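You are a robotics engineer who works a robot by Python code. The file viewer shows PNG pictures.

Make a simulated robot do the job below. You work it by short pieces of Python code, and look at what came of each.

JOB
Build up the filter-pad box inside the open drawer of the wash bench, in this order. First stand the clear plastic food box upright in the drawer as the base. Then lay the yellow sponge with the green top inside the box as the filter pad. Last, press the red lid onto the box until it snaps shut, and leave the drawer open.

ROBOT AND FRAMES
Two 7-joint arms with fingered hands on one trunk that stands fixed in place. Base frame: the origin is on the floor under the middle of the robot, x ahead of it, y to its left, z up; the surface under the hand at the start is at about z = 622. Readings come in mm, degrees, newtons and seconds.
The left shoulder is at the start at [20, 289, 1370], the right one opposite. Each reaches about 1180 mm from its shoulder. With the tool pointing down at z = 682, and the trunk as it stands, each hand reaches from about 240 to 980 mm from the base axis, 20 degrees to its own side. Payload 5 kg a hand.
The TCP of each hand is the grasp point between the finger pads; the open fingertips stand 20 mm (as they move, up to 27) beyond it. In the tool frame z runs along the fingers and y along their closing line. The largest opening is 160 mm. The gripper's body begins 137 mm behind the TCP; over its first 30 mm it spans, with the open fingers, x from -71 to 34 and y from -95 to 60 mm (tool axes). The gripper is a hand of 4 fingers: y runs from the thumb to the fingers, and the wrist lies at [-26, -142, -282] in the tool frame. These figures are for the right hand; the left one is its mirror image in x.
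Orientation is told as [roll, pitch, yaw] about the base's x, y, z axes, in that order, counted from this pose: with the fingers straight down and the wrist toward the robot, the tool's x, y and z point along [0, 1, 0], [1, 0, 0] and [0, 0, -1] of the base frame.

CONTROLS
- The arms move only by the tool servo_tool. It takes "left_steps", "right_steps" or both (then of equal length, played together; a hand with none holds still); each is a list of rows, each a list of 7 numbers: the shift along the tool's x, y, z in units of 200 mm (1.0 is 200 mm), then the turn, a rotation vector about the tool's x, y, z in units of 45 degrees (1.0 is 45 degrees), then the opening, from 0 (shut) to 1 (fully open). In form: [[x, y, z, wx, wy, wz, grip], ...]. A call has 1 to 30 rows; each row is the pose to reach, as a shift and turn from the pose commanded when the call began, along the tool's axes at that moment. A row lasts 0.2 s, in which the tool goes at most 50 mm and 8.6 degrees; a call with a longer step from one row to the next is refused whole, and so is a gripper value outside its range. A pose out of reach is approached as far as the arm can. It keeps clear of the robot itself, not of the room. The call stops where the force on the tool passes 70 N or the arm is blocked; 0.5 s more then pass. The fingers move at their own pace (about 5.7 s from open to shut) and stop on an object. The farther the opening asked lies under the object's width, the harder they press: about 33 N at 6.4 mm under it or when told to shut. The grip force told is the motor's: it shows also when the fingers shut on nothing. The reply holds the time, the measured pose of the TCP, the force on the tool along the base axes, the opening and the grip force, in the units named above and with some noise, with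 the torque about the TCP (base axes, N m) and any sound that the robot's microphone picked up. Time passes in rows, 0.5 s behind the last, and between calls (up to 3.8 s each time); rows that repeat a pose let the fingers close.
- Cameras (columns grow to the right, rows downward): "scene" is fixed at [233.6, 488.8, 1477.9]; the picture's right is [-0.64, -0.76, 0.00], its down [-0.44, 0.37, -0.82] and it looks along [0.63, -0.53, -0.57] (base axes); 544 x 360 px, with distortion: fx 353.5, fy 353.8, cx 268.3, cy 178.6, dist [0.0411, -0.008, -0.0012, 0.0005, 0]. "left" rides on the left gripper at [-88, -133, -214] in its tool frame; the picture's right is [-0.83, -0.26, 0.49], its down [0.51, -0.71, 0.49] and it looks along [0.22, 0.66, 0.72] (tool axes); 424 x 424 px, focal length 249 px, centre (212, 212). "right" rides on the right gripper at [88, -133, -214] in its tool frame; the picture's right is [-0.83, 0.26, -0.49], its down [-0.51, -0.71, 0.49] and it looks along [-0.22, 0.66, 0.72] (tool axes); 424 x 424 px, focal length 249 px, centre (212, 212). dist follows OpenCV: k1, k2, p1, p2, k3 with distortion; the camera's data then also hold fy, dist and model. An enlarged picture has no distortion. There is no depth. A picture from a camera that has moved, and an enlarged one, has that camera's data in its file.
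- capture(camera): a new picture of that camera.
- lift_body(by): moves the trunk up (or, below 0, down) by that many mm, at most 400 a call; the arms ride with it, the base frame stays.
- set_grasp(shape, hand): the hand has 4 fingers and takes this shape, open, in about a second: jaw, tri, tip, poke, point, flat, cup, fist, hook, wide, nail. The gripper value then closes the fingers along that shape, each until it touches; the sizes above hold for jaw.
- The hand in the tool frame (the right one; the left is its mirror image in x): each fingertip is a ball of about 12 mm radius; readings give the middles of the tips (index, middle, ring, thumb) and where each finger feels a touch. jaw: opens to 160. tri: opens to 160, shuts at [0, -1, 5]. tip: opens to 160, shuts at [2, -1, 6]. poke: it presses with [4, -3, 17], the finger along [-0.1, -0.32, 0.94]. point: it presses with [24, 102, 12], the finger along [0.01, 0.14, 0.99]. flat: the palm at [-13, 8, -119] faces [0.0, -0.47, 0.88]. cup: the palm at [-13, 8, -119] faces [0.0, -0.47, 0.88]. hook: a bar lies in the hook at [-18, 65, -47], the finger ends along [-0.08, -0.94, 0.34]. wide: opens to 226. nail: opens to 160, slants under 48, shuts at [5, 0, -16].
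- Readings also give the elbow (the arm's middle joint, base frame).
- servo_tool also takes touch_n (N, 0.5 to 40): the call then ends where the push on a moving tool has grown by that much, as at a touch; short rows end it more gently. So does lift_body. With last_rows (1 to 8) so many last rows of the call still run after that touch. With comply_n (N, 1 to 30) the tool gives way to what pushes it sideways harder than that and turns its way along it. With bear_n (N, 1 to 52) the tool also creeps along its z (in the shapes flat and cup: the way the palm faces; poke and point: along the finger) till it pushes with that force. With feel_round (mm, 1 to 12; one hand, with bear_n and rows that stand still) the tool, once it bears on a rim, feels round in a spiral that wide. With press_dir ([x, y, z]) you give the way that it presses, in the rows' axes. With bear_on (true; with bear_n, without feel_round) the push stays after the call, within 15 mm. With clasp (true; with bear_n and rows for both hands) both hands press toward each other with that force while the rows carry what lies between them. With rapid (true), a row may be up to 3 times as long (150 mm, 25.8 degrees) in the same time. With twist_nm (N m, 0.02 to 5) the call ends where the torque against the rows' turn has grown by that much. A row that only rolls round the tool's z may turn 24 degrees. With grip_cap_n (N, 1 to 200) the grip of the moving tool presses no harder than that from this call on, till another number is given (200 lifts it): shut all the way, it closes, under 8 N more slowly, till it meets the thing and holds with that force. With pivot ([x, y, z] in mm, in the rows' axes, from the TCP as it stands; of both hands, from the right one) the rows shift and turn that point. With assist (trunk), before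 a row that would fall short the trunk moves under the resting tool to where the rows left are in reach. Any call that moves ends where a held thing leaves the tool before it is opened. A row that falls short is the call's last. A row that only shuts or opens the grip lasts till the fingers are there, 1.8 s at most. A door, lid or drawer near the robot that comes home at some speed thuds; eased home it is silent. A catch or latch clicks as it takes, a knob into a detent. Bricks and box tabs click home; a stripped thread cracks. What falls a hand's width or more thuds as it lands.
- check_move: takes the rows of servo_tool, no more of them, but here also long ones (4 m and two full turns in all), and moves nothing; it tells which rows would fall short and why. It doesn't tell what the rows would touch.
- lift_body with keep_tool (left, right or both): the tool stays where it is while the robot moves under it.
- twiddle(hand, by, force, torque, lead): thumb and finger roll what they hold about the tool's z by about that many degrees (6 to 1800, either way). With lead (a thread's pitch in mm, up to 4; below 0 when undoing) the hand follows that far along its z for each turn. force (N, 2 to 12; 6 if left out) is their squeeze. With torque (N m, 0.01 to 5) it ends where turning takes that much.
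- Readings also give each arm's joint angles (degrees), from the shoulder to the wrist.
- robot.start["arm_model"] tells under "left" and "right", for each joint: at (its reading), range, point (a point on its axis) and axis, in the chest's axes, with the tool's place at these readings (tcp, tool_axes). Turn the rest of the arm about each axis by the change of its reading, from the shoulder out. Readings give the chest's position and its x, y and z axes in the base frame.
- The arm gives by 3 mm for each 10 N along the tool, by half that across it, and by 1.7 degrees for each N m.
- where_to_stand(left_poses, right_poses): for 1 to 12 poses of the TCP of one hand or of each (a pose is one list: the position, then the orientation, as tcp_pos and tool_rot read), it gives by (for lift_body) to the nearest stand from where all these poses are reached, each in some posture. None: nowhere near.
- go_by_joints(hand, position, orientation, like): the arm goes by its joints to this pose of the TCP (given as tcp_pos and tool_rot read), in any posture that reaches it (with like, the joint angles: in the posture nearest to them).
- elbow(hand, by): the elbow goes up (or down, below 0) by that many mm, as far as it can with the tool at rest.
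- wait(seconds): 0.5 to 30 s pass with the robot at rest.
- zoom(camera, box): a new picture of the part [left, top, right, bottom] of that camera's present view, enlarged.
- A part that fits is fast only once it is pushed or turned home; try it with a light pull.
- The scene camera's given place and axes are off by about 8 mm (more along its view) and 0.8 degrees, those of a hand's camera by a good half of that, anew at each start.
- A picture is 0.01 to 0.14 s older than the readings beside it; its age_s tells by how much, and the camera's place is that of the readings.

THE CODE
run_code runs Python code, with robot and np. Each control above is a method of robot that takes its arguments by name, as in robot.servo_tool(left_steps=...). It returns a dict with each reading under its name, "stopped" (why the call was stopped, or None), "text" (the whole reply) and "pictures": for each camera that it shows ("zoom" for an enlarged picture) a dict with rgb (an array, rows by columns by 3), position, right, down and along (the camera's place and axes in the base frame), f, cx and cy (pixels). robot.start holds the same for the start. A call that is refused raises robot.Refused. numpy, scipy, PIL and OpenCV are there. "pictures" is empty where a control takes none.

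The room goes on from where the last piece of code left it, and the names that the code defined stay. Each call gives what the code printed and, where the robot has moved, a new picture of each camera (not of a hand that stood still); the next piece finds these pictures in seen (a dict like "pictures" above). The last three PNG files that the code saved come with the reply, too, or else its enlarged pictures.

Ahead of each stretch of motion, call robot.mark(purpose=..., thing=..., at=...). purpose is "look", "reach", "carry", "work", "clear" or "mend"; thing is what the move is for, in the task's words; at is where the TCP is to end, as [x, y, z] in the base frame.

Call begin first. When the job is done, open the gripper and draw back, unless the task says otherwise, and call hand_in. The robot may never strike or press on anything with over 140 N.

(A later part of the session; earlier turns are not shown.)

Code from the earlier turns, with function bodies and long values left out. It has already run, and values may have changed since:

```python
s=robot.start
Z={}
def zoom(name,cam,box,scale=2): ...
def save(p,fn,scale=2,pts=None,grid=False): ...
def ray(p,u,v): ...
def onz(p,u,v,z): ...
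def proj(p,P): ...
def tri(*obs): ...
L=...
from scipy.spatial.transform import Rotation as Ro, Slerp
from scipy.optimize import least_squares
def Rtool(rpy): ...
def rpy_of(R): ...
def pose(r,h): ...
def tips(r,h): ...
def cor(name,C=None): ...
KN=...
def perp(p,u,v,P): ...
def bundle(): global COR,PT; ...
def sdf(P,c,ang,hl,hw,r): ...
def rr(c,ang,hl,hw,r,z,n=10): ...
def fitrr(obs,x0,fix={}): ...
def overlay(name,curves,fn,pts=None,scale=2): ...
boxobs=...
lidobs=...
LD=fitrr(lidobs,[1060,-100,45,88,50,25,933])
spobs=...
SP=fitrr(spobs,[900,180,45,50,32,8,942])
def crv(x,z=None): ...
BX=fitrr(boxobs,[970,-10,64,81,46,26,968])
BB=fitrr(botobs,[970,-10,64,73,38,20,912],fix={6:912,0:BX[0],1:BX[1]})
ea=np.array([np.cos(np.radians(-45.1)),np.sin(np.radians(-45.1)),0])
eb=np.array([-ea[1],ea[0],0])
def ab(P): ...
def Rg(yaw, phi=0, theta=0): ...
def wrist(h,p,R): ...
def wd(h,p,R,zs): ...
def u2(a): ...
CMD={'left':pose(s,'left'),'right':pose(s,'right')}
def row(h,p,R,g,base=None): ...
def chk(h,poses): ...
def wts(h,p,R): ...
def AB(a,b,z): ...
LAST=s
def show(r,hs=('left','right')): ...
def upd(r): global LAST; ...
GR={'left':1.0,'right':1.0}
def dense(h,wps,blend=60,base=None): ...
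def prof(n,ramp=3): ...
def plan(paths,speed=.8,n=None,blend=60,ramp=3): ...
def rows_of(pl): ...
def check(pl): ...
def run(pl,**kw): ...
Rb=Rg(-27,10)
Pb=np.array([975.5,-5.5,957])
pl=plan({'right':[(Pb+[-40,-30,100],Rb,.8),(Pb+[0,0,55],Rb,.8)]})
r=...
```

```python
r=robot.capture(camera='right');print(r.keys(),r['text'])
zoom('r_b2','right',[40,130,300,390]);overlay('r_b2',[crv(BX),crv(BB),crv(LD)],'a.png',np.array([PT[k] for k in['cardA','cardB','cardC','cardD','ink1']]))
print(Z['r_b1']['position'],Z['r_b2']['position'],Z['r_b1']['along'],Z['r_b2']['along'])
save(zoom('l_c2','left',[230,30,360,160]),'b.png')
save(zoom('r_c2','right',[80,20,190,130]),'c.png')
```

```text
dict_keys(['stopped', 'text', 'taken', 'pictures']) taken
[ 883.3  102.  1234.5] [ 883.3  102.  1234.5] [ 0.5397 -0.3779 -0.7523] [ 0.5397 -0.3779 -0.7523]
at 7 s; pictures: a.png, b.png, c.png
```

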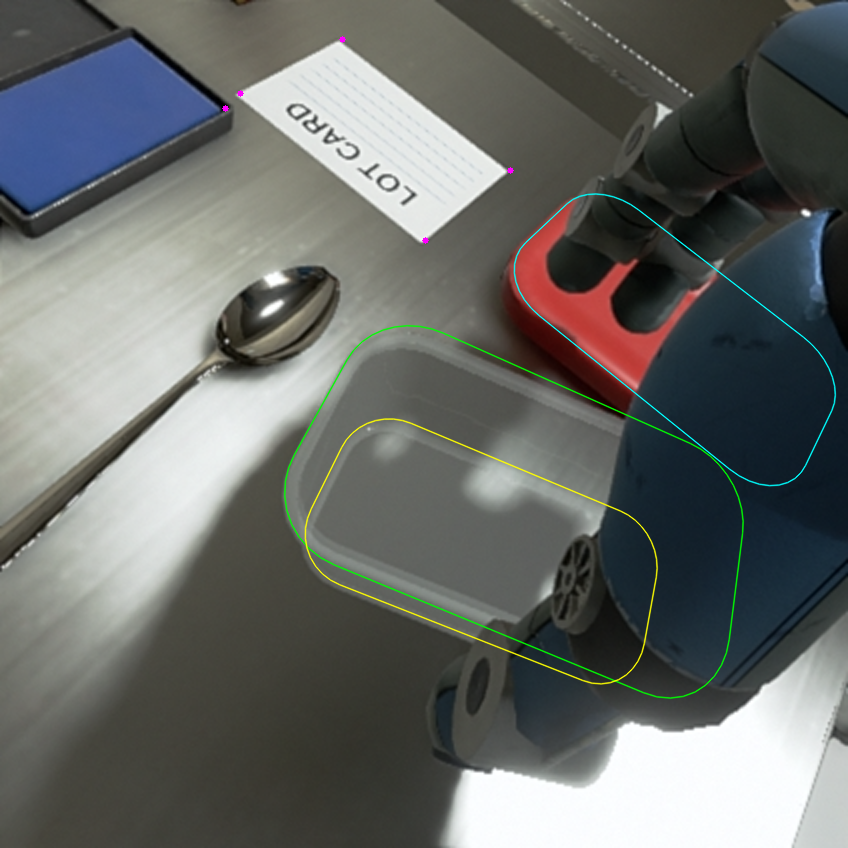

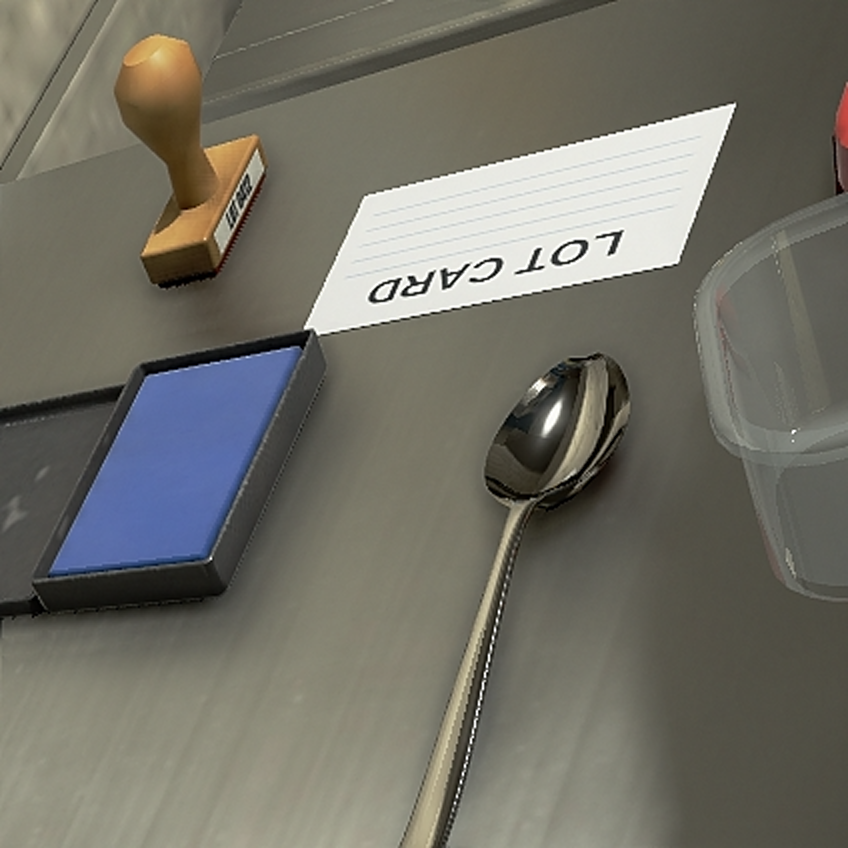

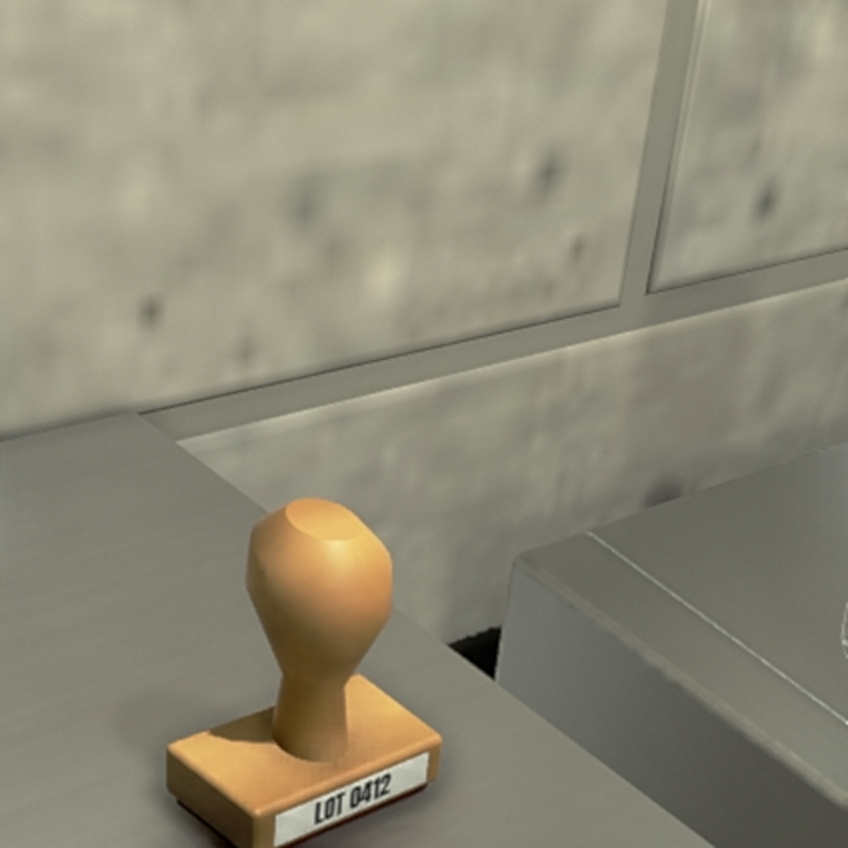

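```python
for k,o in {'cardA':[('r_b2',338,40),('l_c2',363,196)],'cardB':[('r_b2',508,172),('l_c2',736,103)],'cardC':[('r_b2',423,242),('l_c2',679,263)],'cardD':[('r_b2',236,96)],
            'st1':[('r_c2',441,738),('l_c2',259,136)],'st2':[('r_c2',256,815),('l_c2',208,243)],'ink1':[('l_c2',303,346)],'ink2':[('l_c2',49,574)]}.items(): L[k]+=o
KN.append(('s_b1',444,328,tips(LAST,'right')[0]))
bundle()
BX=fitrr(boxobs,BX);LD=fitrr(lidobs,LD);SP=fitrr(spobs,SP)
Pb=np.array([BX[0]-0.5,BX[1]-1,960])
pl=plan({'right':[(Pb,Rb,.75)]},speed=.4)
if check(pl):
    r=run(pl)
    if not r['stopped']:
        p,R=CMD['right']
        r=run({'right':[(p,R,.45),(p,R,.45),(p,R,.45)]},grip_cap_n=14);print(tips(r,'right').round(1))
        zoom('r_b3','right',[60,160,300,400]);overlay('r_b3',[crv(BX)],'a.png',tips(r,'right'))
        zoom('s_b3','scene',[195,118,285,178]);overlay('s_b3',[crv(BX)],'b.png',tips(r,'right'))
        zoom('l_b3','left',[284,0,424,140]);overlay('l_b3',[crv(BX)],'c.png',tips(r,'right'))
```

```text
[[-0.23  0.04  0.41  0.29 -0.52 -0.57]
 [ 3.34 -1.22  2.13  0.24 -0.4  -0.01]
 [ 3.63  0.46 -0.34 -0.04 -0.4   0.42]] 26.070220032683373
cardA [1271.    49.2  913.8] [0.4, 0.2, 0.5, 0.6, 0.9]
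cardB [1181.4  -40.5  913.7] [0.5, 0.4, 0.3, 0.2, 0.7]
cardC [1128.3   12.5  913.6] [0.1, 0.1, 0.9, 0.5, 0.2]
cardD [1216.4  102.4  913.8] [0.2, 0.5, 0.5]
st1 [1327.5   61.9  929.7] [0.4, 0.5, 0.6, 0.6, 0.1]
st2 [1283.4  103.8  929.9] [0.3, 0.2, 0.8, 0.6, 0.8]
ink1 [1191.5  109.2  927.1] [0.3, 0.5, 0.5, 0.1]
ink2 [1165.   221.3  927.4] [0.4, 0.2, 0.4]
df1 [ 822.  -485.1  734.3] [0.6, 0.7]
df2 [ 809.9 -496.6  735.4] [0.2, 0.2]
h1 [ 657.8 -400.4  663.6] [1.1, 1.6]
h2 [ 516.9 -259.   663.5] [0.4, 0.4]
din [ 800.6 -446.3  706.2] [0.1, 0.1]
uh1 [ 902.8 -154.4  809. ] [1.5, 0.5]
uh2 [760.4 -13.4 808.6] [1.4, 0.6]
tabT [ 989.4 -146.2  934. ] [0.1, 0.1]
tabB [ 989.4 -146.6  913.5] [0.1, 0.1]
[('s_lh', 0.9), ('s_lh', 0.9), ('s_lh', 0.9), ('s_lh', 1.7), ('s_rh', 2.0), ('s_rh', 1.4), ('s_rh', 2.0), ('s_rh', 1.5), ('r_f', 0.8), ('r_f', 0.9), ('r_f', 1.5), ('l_f', 0.7), ('l_f', 1.0), ('l_f', 0.8), ('s_b1', 2.2)]
[974.1  -1.6  63.1  81.5  47.3  27.5 969.4] rms 1.32
[1065.7 -103.7   45.2   84.4   48.4   28.3  937.8] rms 0.93
[885.8 188.3  41.6  46.9  31.8   4.4 942.7] rms 0.69
{'right': 4} every row is in reach
right fingertips at the last pose, as now bent (base frame): [[1046.0, -26.0, 958.0], [1032.0, -51.0, 952.0], [933.0, -53.0, 1038.0], [901.0, 32.0, 956.0]]
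right err [-0.  -4.9 -0.8] [ 0.05  0.09 -0.1 ]
t 7.9 stopped: None
right {'tcp_pos': [973.6, -7.5, 959.2], 'tool_rot': [10.0, 0.1, -27.1], 'force': [0.4, 0.1, -1.1], 'moment': [0.0, 0.0, -0.05], 'width': 121.9, 'grip_force': 0.0, 'shape': 'tri', 'fingertips': [[14.5, 72.4, 6.0], [-17.0, 72.0, 6.4], [-44.8, -11.2, -86.3], [0.9, -74.5, 4.8]], 'joint angles': [111.2, -20.7, 0.6, 41.3, -23.5, -38.5, 66.7], 'elbow': [423.0, -130.0, 1356.9], "joints allow a turn about the tool's z of": [10.0, -70.0]}
trunk travel left (down, up) [-241.0, 449.0]
chest position [10.3, 3.0, 1239.1]
right err [-2.9  0.3  1.8] [-0.13 -0.04  0.  ]
t 10.8 stopped: None
right {'tcp_pos': [970.7, -7.2, 961.0], 'tool_rot': [9.9, 0.0, -27.1], 'force': [-0.9, -0.6, -0.9], 'mean force': [-0.13, 0.11, -0.06], 'moment': [0.01, 0.0, 0.01], 'width': 75.3, 'grip_force': 13.6, 'shape': 'tri', 'fingertips': [[15.0, 47.5, 6.6], [-14.7, 47.4, 6.5], [-45.3, -7.5, -102.9], [-0.4, -54.7, 4.9]], 'touch': [[16.0, 41.8, -3.0], [-14.8, 36.9, 4.9], None, [0.8, -47.6, -7.3]], 'joint angles': [111.9, -20.8, 0.6, 42.6, -23.5, -38.0, 66.9], 'elbow': [420.3, -128.5, 1362.2], "joints allow a turn about the tool's z of": [10.0, -70.0]}
trunk travel left (down, up) [-241.0, 449.0]
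chest position [10.0, 3.0, 1239.1]
[[1020.2  -14.7  957.1]
 [1006.8  -40.7  952.1]
 [ 935.6  -59.3 1054.6]
 [ 922.2   18.1  956.1]]
at 11 s; pictures: scene, right, a.png, b.png, c.png
```

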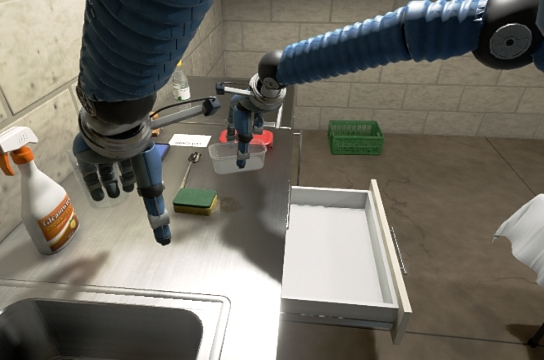

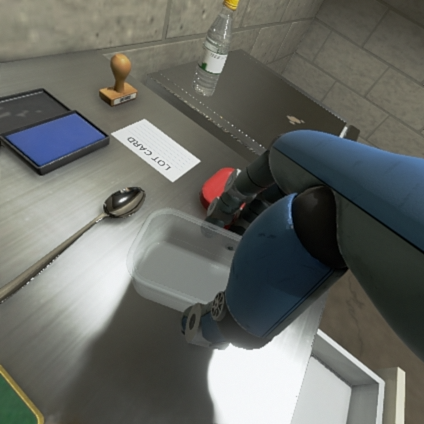

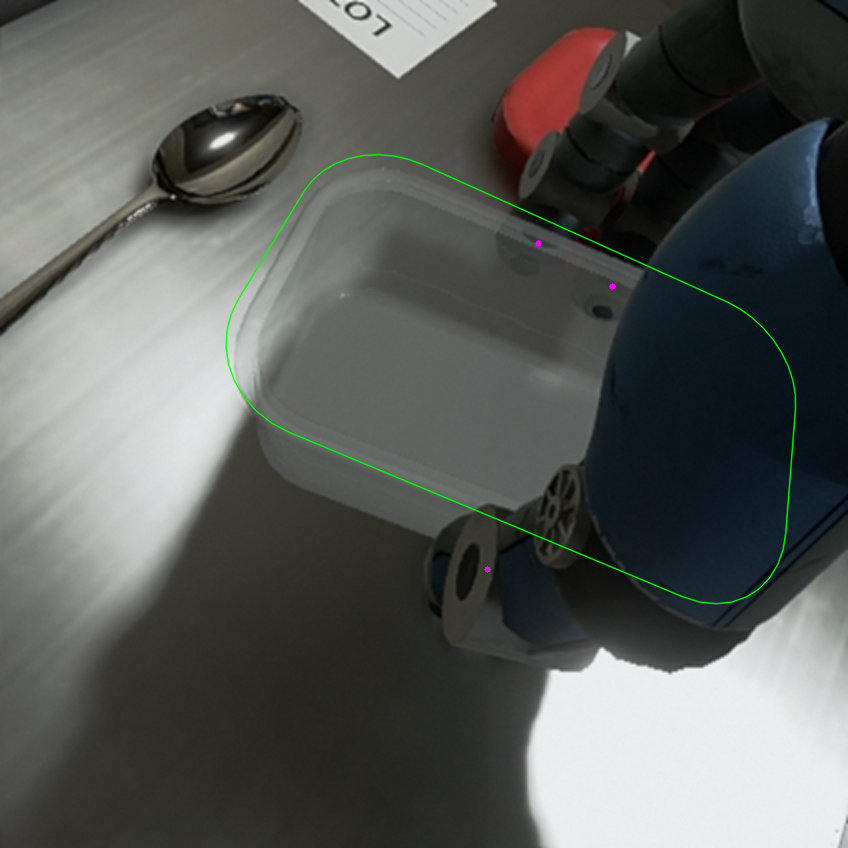

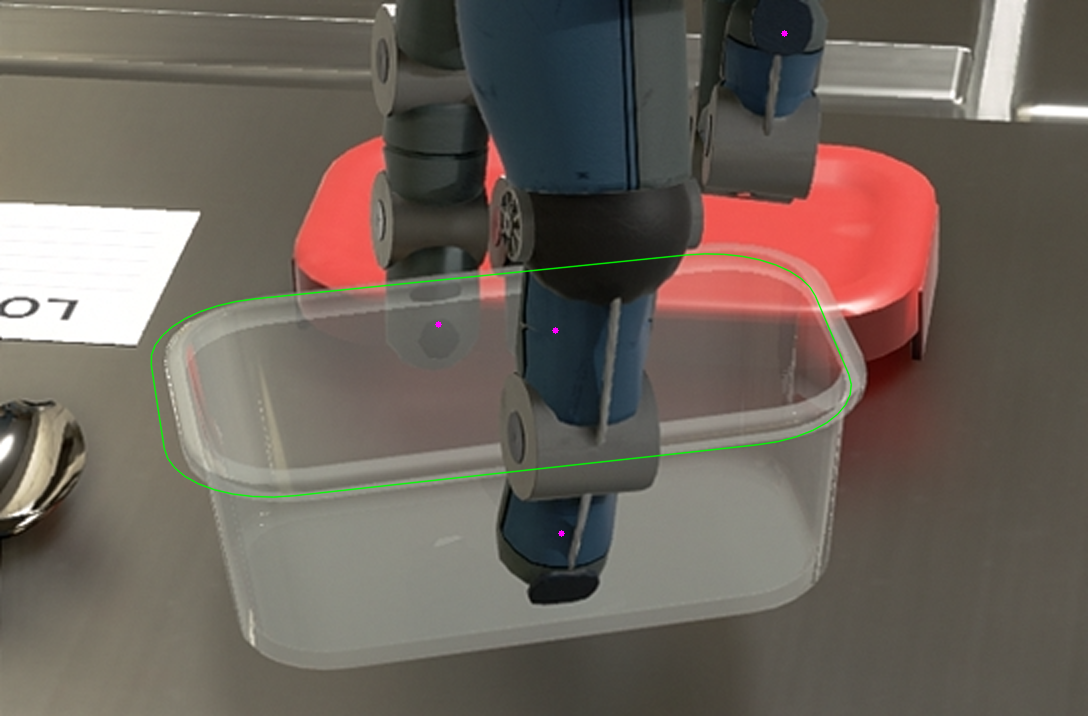

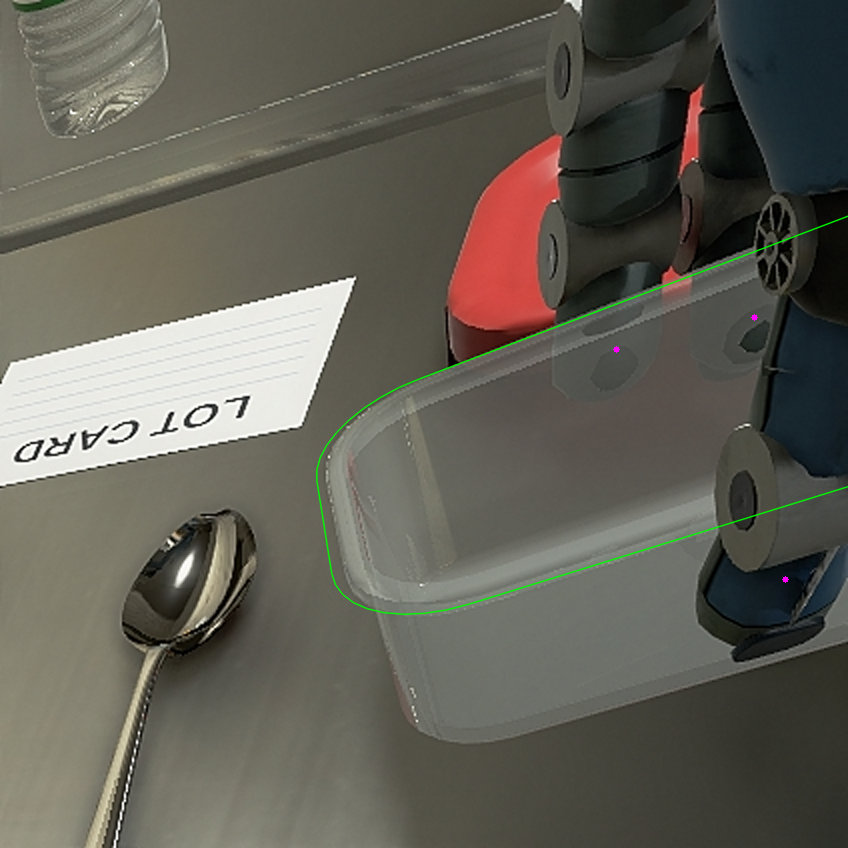

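```python
def upd(r):
    global LAST
    LAST={**LAST,**r};return r
def run(pl,**kw):
    r=robot.servo_tool(**rows_of(pl),**kw);upd(r)
    for h,v in pl.items():
        GR[h]=v[-1][2];p,R=pose(r,h)
        print(h,'err',(p-v[-1][0]).round(1),Ro.from_matrix(R@v[-1][1].T).as_rotvec(degrees=True).round(2))
        CMD[h]=(p,R) if (r['stopped'] or 'bear_n' in kw or 'comply_n' in kw) else (np.array(v[-1][0]),v[-1][1])
    show(r,list(pl));return r
CMD['right']=(np.array([970.5,-5.0,961.5]),Rb)
upd(robot.set_grasp(shape='tip',hand='left'));print(LAST['left_fingertips'],LAST['left_tcp_pos'],LAST['right_tcp_pos'])
Rd=Rg(-45.2,10);Pd=AB(560,385,688)
Rs=Rg(41.6);Ps=np.array([886,188,990.])
pr=plan({'right':[(CMD['right'][0]+[0,0,65],Rb,.45),(AB(565,385,1015),Rd,.45),(Pd,Rd,.45)]},speed=.8,blend=70)['right']
plf=plan({'left':[(Ps+[0,0,45],Rs,.8),(Ps,Rs,.78)]},speed=.8)['left']
print(len(pr),len(plf))
pl={'right':pr,'left':[(CMD['left'][0],CMD['left'][1],1.)]*(len(pr)-len(plf))+plf}
for q,w in zip(pl['right'],pl['left']):
    cr=q[0]+q[1]@[88,-133,-214];cl=w[0]+w[1]@[-88,-133,-214]
    print(ab(q[0]),np.linalg.norm(cr-cl).round())
check(pl)
```

```text
[[-1.5, 86.9, 4.4], [16.0, -4.1, -70.7], [44.5, -11.5, -79.3], [1.1, -92.9, 3.2]] [791.5, 343.8, 1046.8] [970.9, -7.3, 960.9]
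20 10
[688.6 683.9 974.3] 273.0
[688.3 683.3 999.9] 268.0
[ 677.2  656.4 1021.5] 253.0
[ 662.6  621.  1024.1] 238.0
[ 647.9  585.5 1022.7] 228.0
[ 633.2  550.  1021.3] 222.0
[ 618.5  514.5 1020. ] 222.0
[ 603.9  479.  1018.6] 226.0
[ 589.2  443.5 1017.1] 236.0
[ 575.1  409.9 1005.9] 249.0
[566.1 389.1 975.8] 253.0
[563.8 385.  937.9] 248.0
[563.2 385.  899.4] 244.0
[562.6 385.  861. ] 256.0
[562.1 385.  822.5] 280.0
[561.5 385.  784.1] 314.0
[560.9 385.  745.7] 351.0
[560.4 385.  716.8] 373.0
[560.1 385.  697.6] 374.0
[560. 385. 688.] 375.0
{'right': 20, 'left': 20} every row is in reach
left fingertips at the last pose, as now bent (base frame): [[951.0, 244.0, 986.0], [870.0, 195.0, 1062.0], [846.0, 212.0, 1071.0], [815.0, 125.0, 988.0]]
right fingertips at the last pose, as now bent (base frame): [[714.0, -147.0, 682.0], [692.0, -167.0, 677.0], [619.0, -163.0, 779.0], [631.0, -84.0, 681.0]]
at 12 s; pictures: scene, left
```

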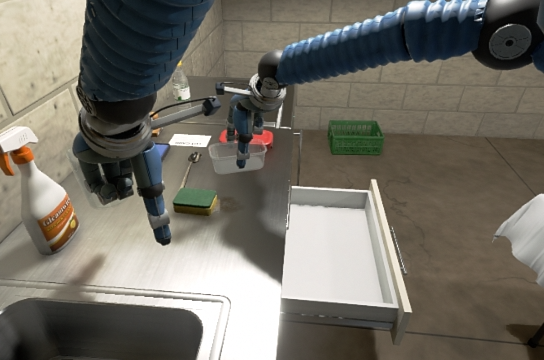

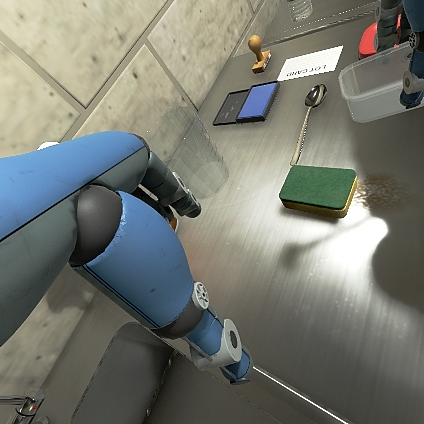

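```python
robot.mark(purpose='carry',thing='clear plastic food box into the open drawer',at=list(map(float,AB(560,385,671).round())))
r=run(pl)
zoom('s_d1','scene',[255,190,405,290]);overlay('s_d1',[rr(AB(557,385,0)[:2],45,80,45,27,697),rr(AB(557,385,0)[:2],45,72,36,22,639),rr(AB(557,385,0)[:2],45,72,36,22,622)],'a.png',tips(r,'right'))
zoom('l_s1','left',[140,140,380,380]);overlay('l_s1',[crv(SP),crv(SP,912)],'b.png',tips(r,'left'))
zoom('s_s1','scene',[120,130,270,230]);overlay('s_s1',[crv(SP),crv(SP,912)],'c.png',tips(r,'left'))
```

```text
right err [-0.7 -0.4 75.4] [-0.14 -0.28  0.2 ]
left err [-14.1  23.8  44.1] [ 0.2 -0.1 -7.4]
t 15.8 stopped: stopped in row 17 (right hand): the held thing left the tool; the commanded pose is now the measured one
right {'tcp_pos': [667.3, -125.3, 763.4], 'tool_rot': [10.1, -0.3, -45.0], 'force': [-0.1, 0.4, -0.5], 'moment': [-0.02, -0.03, -0.02], 'width': 70.0, 'grip_force': 0.0, 'shape': 'tri', 'fingertips': [[16.0, 48.3, 6.9], [-15.0, 48.1, 5.3], [-44.9, -11.3, -87.4], [0.8, -50.3, 5.4]], 'joint angles': [118.0, -6.1, 23.5, 107.6, -112.7, -47.8, 168.5], 'elbow': [425.9, -226.5, 1420.5], "joints allow a turn about the tool's z of": [140.0, -40.0]}
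left {'tcp_pos': [871.9, 211.8, 1034.1], 'tool_rot': [0.1, -0.2, 34.2], 'force': [-0.6, -0.2, 0.0], 'moment': [0.02, -0.02, 0.0], 'width': 130.2, 'grip_force': 0.0, 'shape': 'tip', 'fingertips': [[-0.3, 76.9, 6.0], [15.8, -5.5, -72.8], [44.5, -10.9, -86.3], [0.0, -79.8, 4.8]], 'joint angles': [131.6, -23.8, -15.3, 74.6, 0.2, -31.3, 48.3], 'elbow': [350.1, 112.5, 1487.7], "joints allow a turn about the tool's z of": [110.0, -50.0]}
trunk travel left (down, up) [-241.0, 449.0]
chest position [9.3, 0.3, 1239.1]
stopped in row 17 (right hand) the held thing left the tool; the commanded pose is now the measured one
at 16 s; pictures: scene, right, left, a.png, b.png, c.png
```

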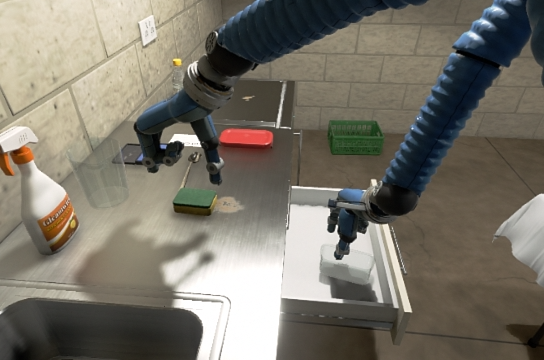

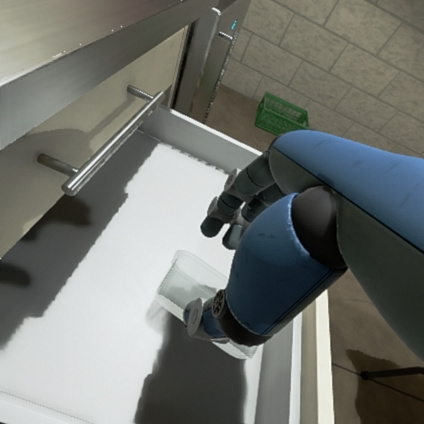

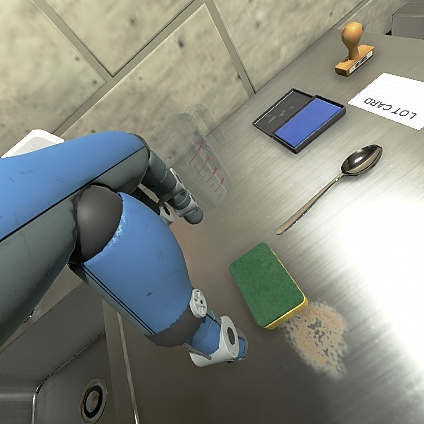

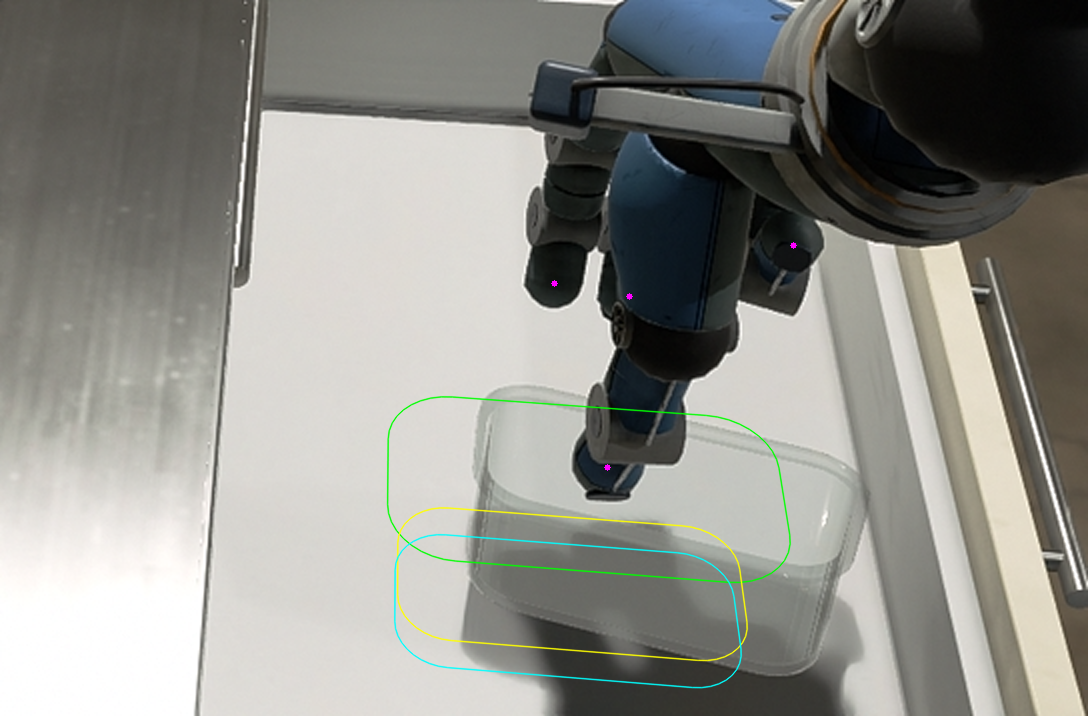

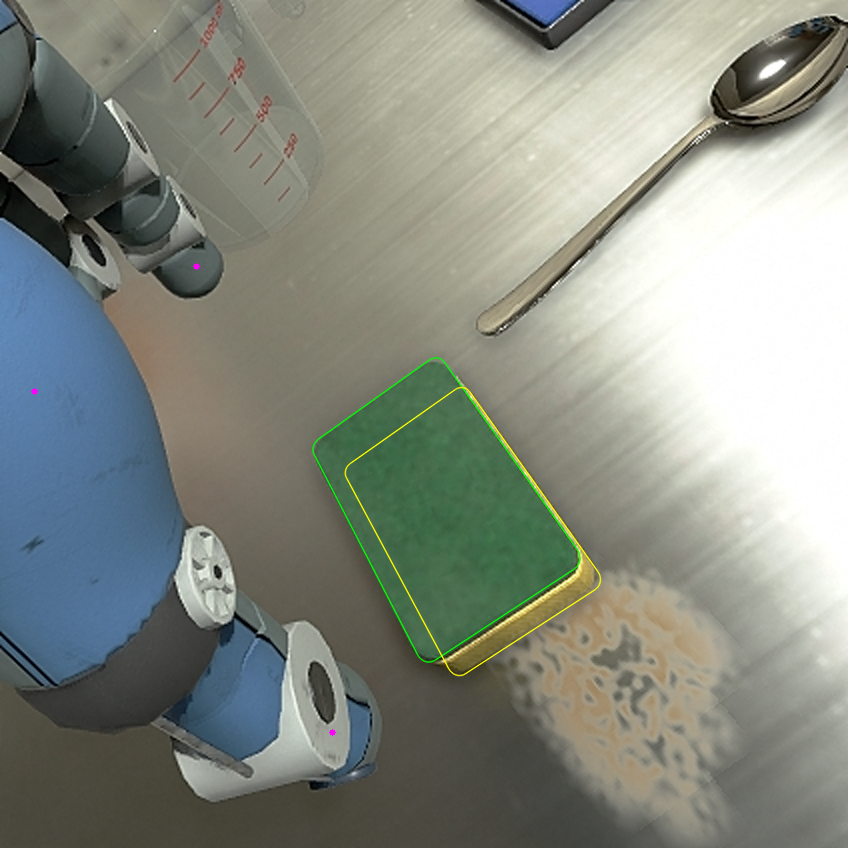

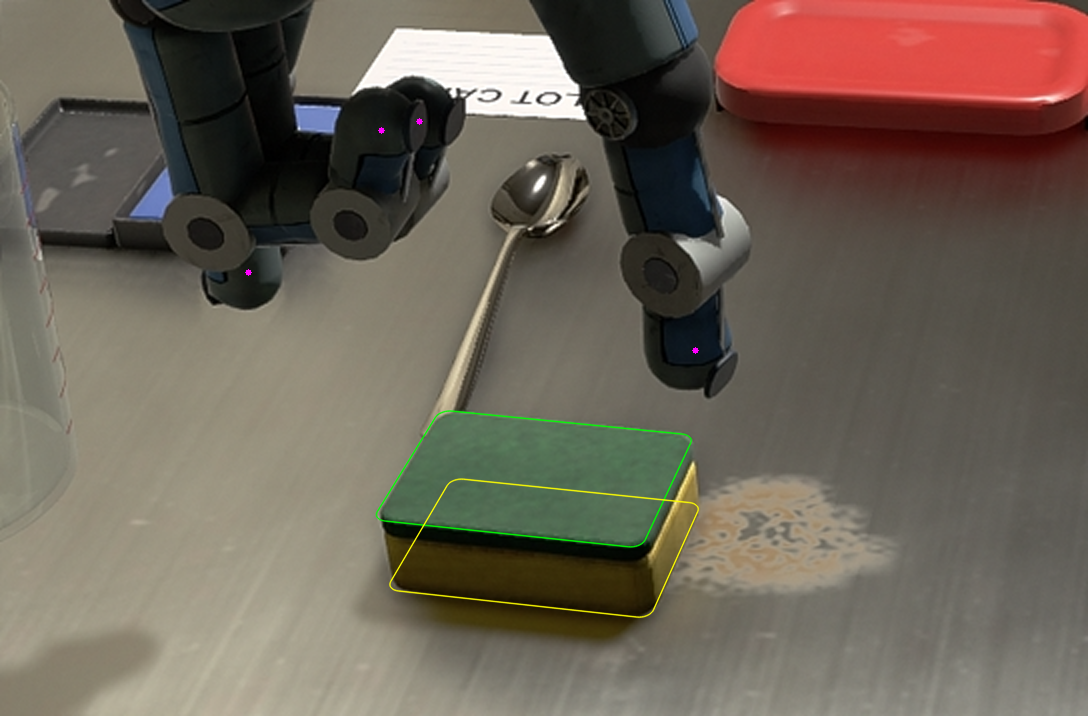

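```python
print(r['text'])
save(zoom('s_d2','scene',[300,232,396,296]),'a.png')
save(zoom('r_d2','right',[130,220,290,380]),'b.png')
save(zoom('s_d3','scene',[220,165,490,345]),'c.png')
```

```text
time_s: 15.8
left_tcp_pos: [871.9, 211.8, 1034.1]
left_tool_rot: [0.1, -0.2, 34.2]
left_force: [-0.6, -0.2, 0.0]
left_moment: [0.02, -0.02, 0.0]
left_width: 130.2
left_grip_force: 0.0
left_shape: tip
left_fingertips: [[-0.3, 76.9, 6.0], [15.8, -5.5, -72.8], [44.5, -10.9, -86.3], [0.0, -79.8, 4.8]]
left_joint angles: [131.6, -23.8, -15.3, 74.6, 0.2, -31.3, 48.3]
left_elbow: [350.1, 112.5, 1487.7]
right_tcp_pos: [667.3, -125.3, 763.4]
right_tool_rot: [10.1, -0.3, -45.0]
right_force: [-0.1, 0.4, -0.5]
right_moment: [-0.02, -0.03, -0.02]
right_width: 70.0
right_grip_force: 0.0
right_shape: tri
right_fingertips: [[16.0, 48.3, 6.9], [-15.0, 48.1, 5.3], [-44.9, -11.3, -87.4], [0.8, -50.3, 5.4]]
right_joint angles: [118.0, -6.1, 23.5, 107.6, -112.7, -47.8, 168.5]
right_elbow: [425.9, -226.5, 1420.5]
left joints allow a turn about the tool's z of: [110.0, -50.0]
right joints allow a turn about the tool's z of: [140.0, -40.0]
trunk travel left (down, up): [-241.0, 449.0]
chest position: [9.3, 0.3, 1239.1]
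chest axes: [[1.0, -0.0001, -0.0081], [0.0001, 1.0, -0.0001], [0.0081, 0.0001, 1.0]]
stopped in row 17 (right hand): the held thing left the tool; the commanded pose is now the measured one
at 16 s; pictures: a.png, b.png, c.png
```

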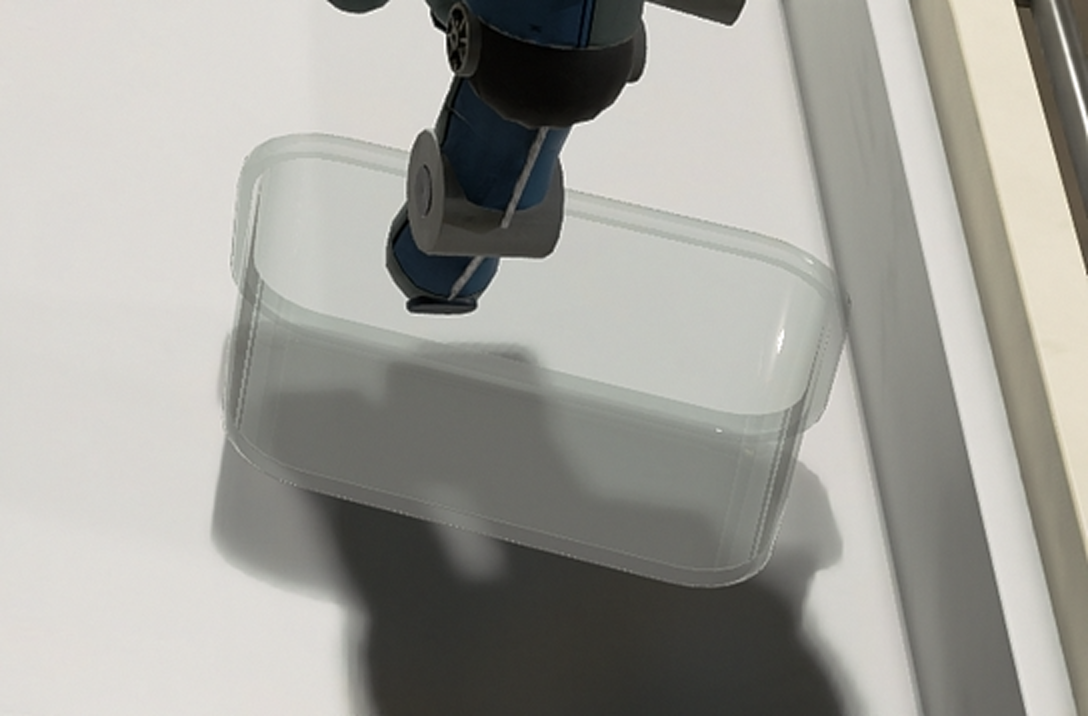

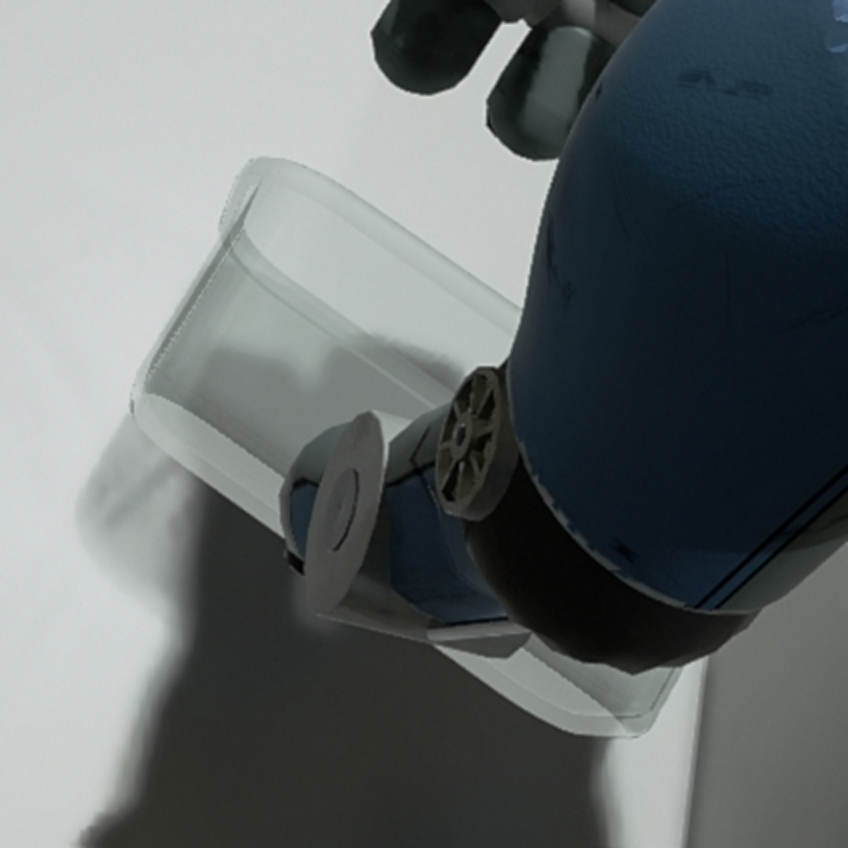

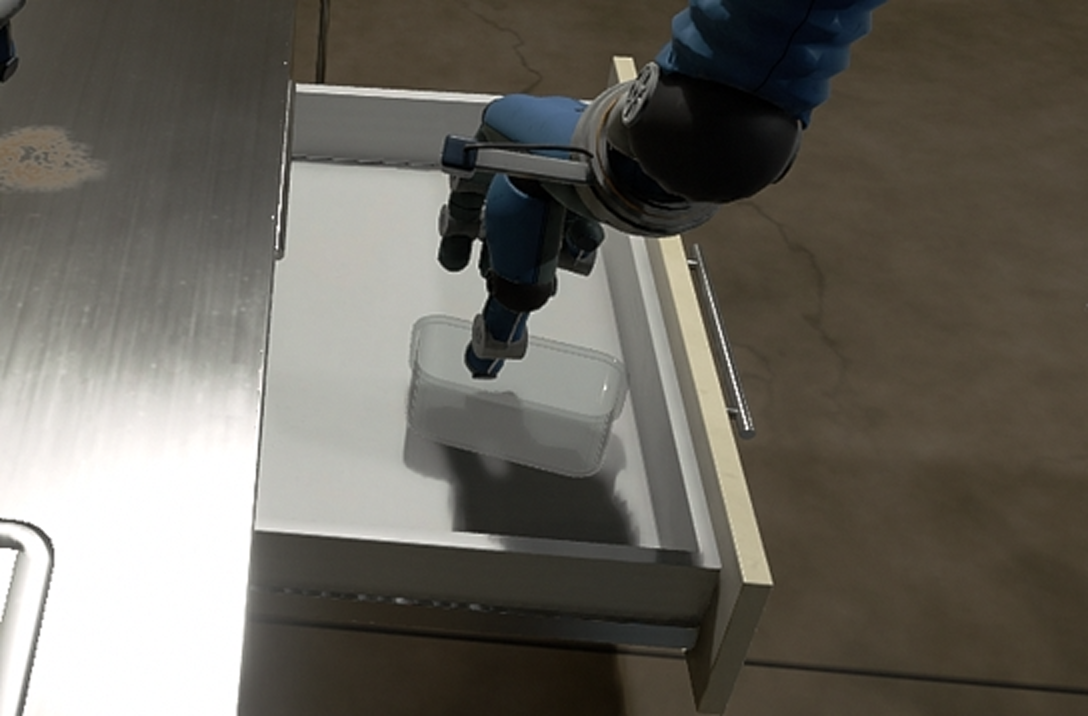

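```python
robot.mark(purpose='mend',thing='clear plastic food box',at=[667,-125,763])
r=upd(robot.wait(seconds=1));show(r)
save(zoom('s_d2','scene',[300,222,411,296]),'a.png')
save(zoom('r_d2','right',[130,200,310,380]),'b.png')
```

```text
t 16.8 stopped: None
left {'tcp_pos': [872.4, 212.1, 1033.4], 'tool_rot': [0.0, -0.1, 34.2], 'force': [0.5, -0.4, 0.5], 'mean force': [-0.17, 0.07, 0.04], 'moment': [-0.01, -0.04, 0.02], 'width': 131.0, 'grip_force': 0.1, 'shape': 'tip', 'fingertips': [[-0.3, 76.9, 6.0], [15.8, -5.5, -72.8], [44.5, -10.9, -86.3], [-0.3, -79.7, 4.8]], 'joint angles': [131.7, -23.7, -15.2, 74.6, 0.3, -31.2, 48.1], 'elbow': [351.8, 118.2, 1487.7]}
right {'tcp_pos': [669.4, -125.4, 762.6], 'tool_rot': [10.1, -0.2, -45.0], 'force': [0.6, -0.1, -1.0], 'mean force': [-0.05, 0.46, -0.09], 'moment': [0.0, -0.04, 0.0], 'width': 70.0, 'grip_force': 0.2, 'shape': 'tri', 'fingertips': [[16.0, 48.3, 6.9], [-15.0, 48.1, 5.3], [-44.9, -11.3, -87.4], [0.8, -50.3, 5.4]], 'joint angles': [118.0, -6.1, 23.5, 107.5, -112.6, -47.7, 168.4], 'elbow': [425.9, -226.5, 1420.5]}
trunk travel left (down, up) [-241.0, 449.0]
chest position [10.7, 0.3, 1239.4]
at 17 s; pictures: scene, a.png, b.png
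```

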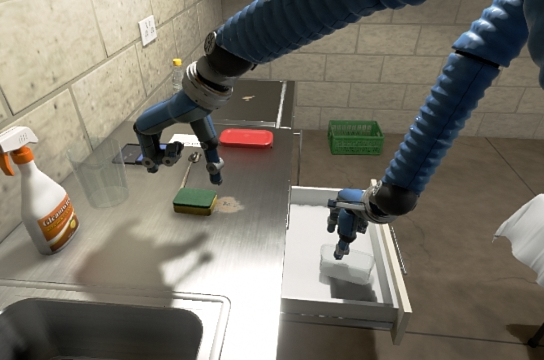

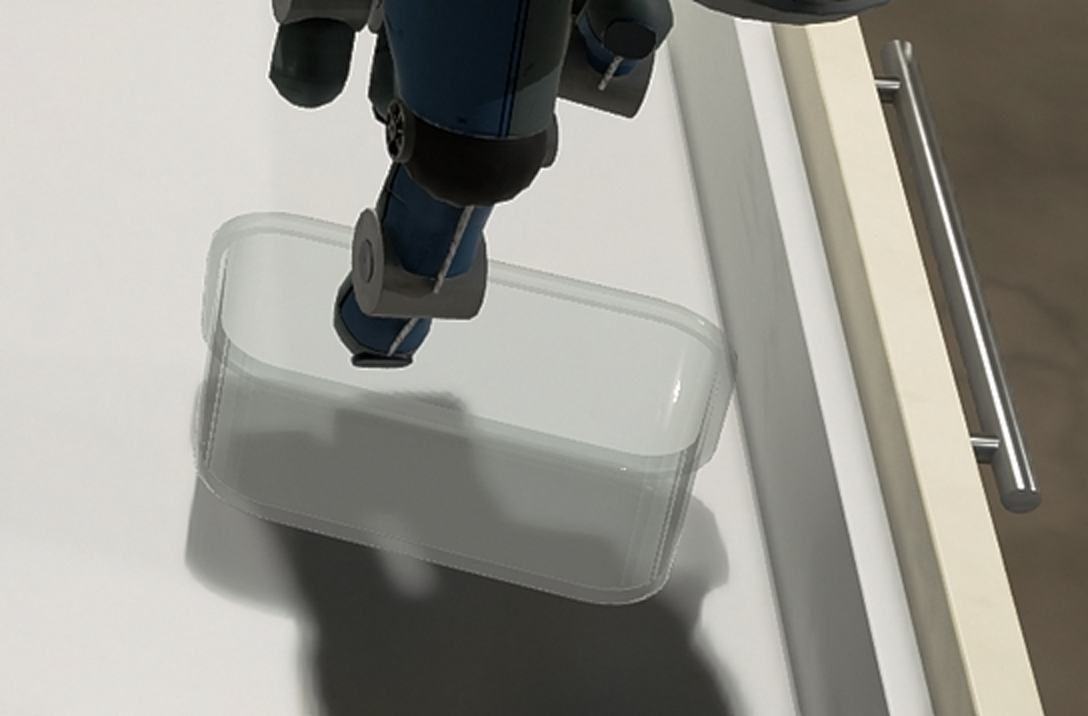

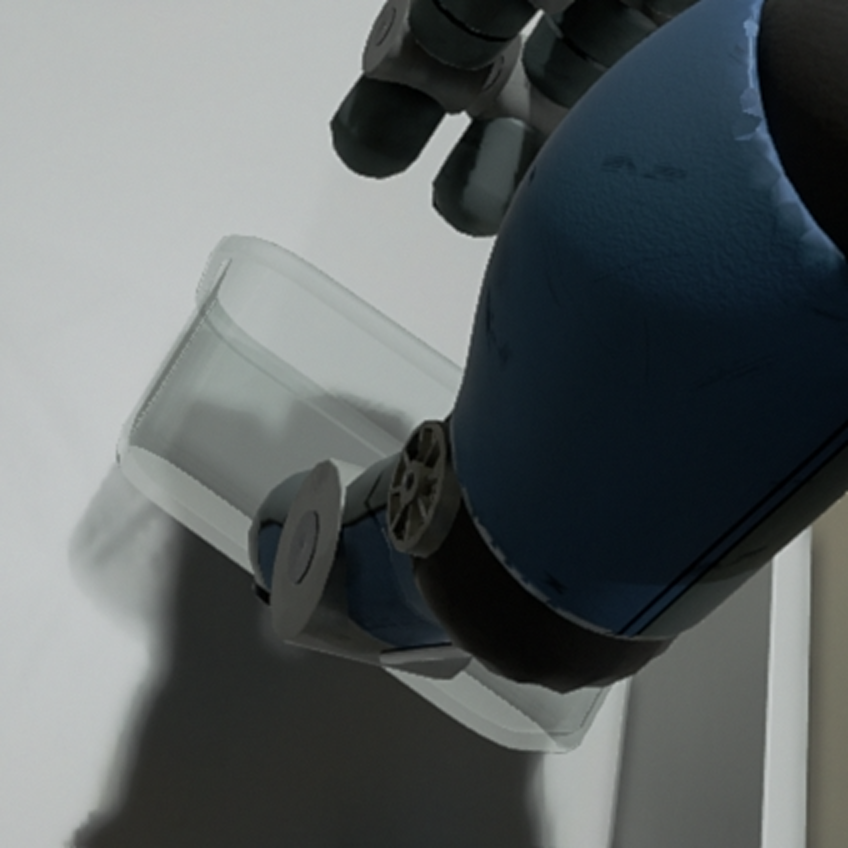

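```python
from scipy.spatial import ConvexHull
def boxcurves(d=None):
    hl,hw,H,bl,bw=d if d is not None else (80.3,45,58,72,36)
    return [rr([0,0],0,hl,hw,26,H-.7),rr([0,0],0,hl,hw,26,H-4),rr([0,0],0,hl-4.5,hw-4.5,23,H-4),rr([0,0],0,bl,bw,20,1)]
def hulld(Q,pts):
    E=ConvexHull(Q).equations;return (np.array(pts)@E[:,:2].T+E[:,2]).max(1)
def silres(obs,curves,groups):
    r=[]
    for (n,g),pts in obs.items():
        p=cor(n);P=np.vstack([curves[i] for i in groups[g]]);dep=(P.mean(0)-p['position'])@p['along']
        r+=list(hulld(proj(p,P),np.array(pts)/2)*dep/p['f'])
    return np.array(r)
BG={'rim':[0,1],'body':[2,3],'bot':[3]}
def xf(cs,x):
    R=Ro.from_euler('xyz',x[3:6],degrees=True).as_matrix();return [c@R.T+x[:3] for c in cs]
obs={('s_d2','rim'):[(205,280),(220,228),(265,212),(340,225),(520,264),(660,296),(715,325),(736,365),(722,430)],
('s_d2','body'):[(193,420),(198,470),(235,507),(300,531),(500,580),(610,604),(660,590),(680,540)],
('r_d2','rim'):[(196,295),(215,250),(240,235),(290,255),(400,328),(450,362)],
('r_d2','body'):[(170,352),(130,425),(118,460),(150,497),(230,556),(400,682),(500,740),(570,751),(595,712)]}
c0=AB(530,345,658)
o=least_squares(lambda x:silres(obs,xf(boxcurves(),x),BG),[*c0,82,0,35],loss='soft_l1');BP=o.x
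print(BP.round(1),ab(BP[:3]),o.fun.round(1))
cs=xf(boxcurves(),BP);print([c[:,2].min().round(1) for c in cs],[c[:,2].max().round(1) for c in cs]);A_=np.vstack(cs);print((A_@ea).min(),(A_@ea).max(),(A_@eb).min(),(A_@eb).max())
overlay('s_d2',cs,'a.png');overlay('r_d2',cs,'b.png')
```

```text
[ 631.  -124.2  661.2   82.2    0.5   32.3] [533.4 359.3 661.2] [ 0.3  0.1  0.3  0.1  0.5  0.3 -0.   1.   1.3  1.1 -1.4 -1.2  0.6  0.4 -0.  -0.6  0.6  0.5  0.3  0.5 -0.6 -0.5 -0.4  0.2 -1.2 -0.8  0.   0.4  1.6 -0.3 -0.5
 -2.7]
[np.float64(623.9), np.float64(623.4), np.float64(627.9), np.float64(625.2)] [np.float64(714.0), np.float64(713.6), np.float64(709.1), np.float64(697.5)]
515.913168684483 609.7111793043089 267.88115733537626 429.9306520868919
at 17 s; pictures: a.png, b.png
```

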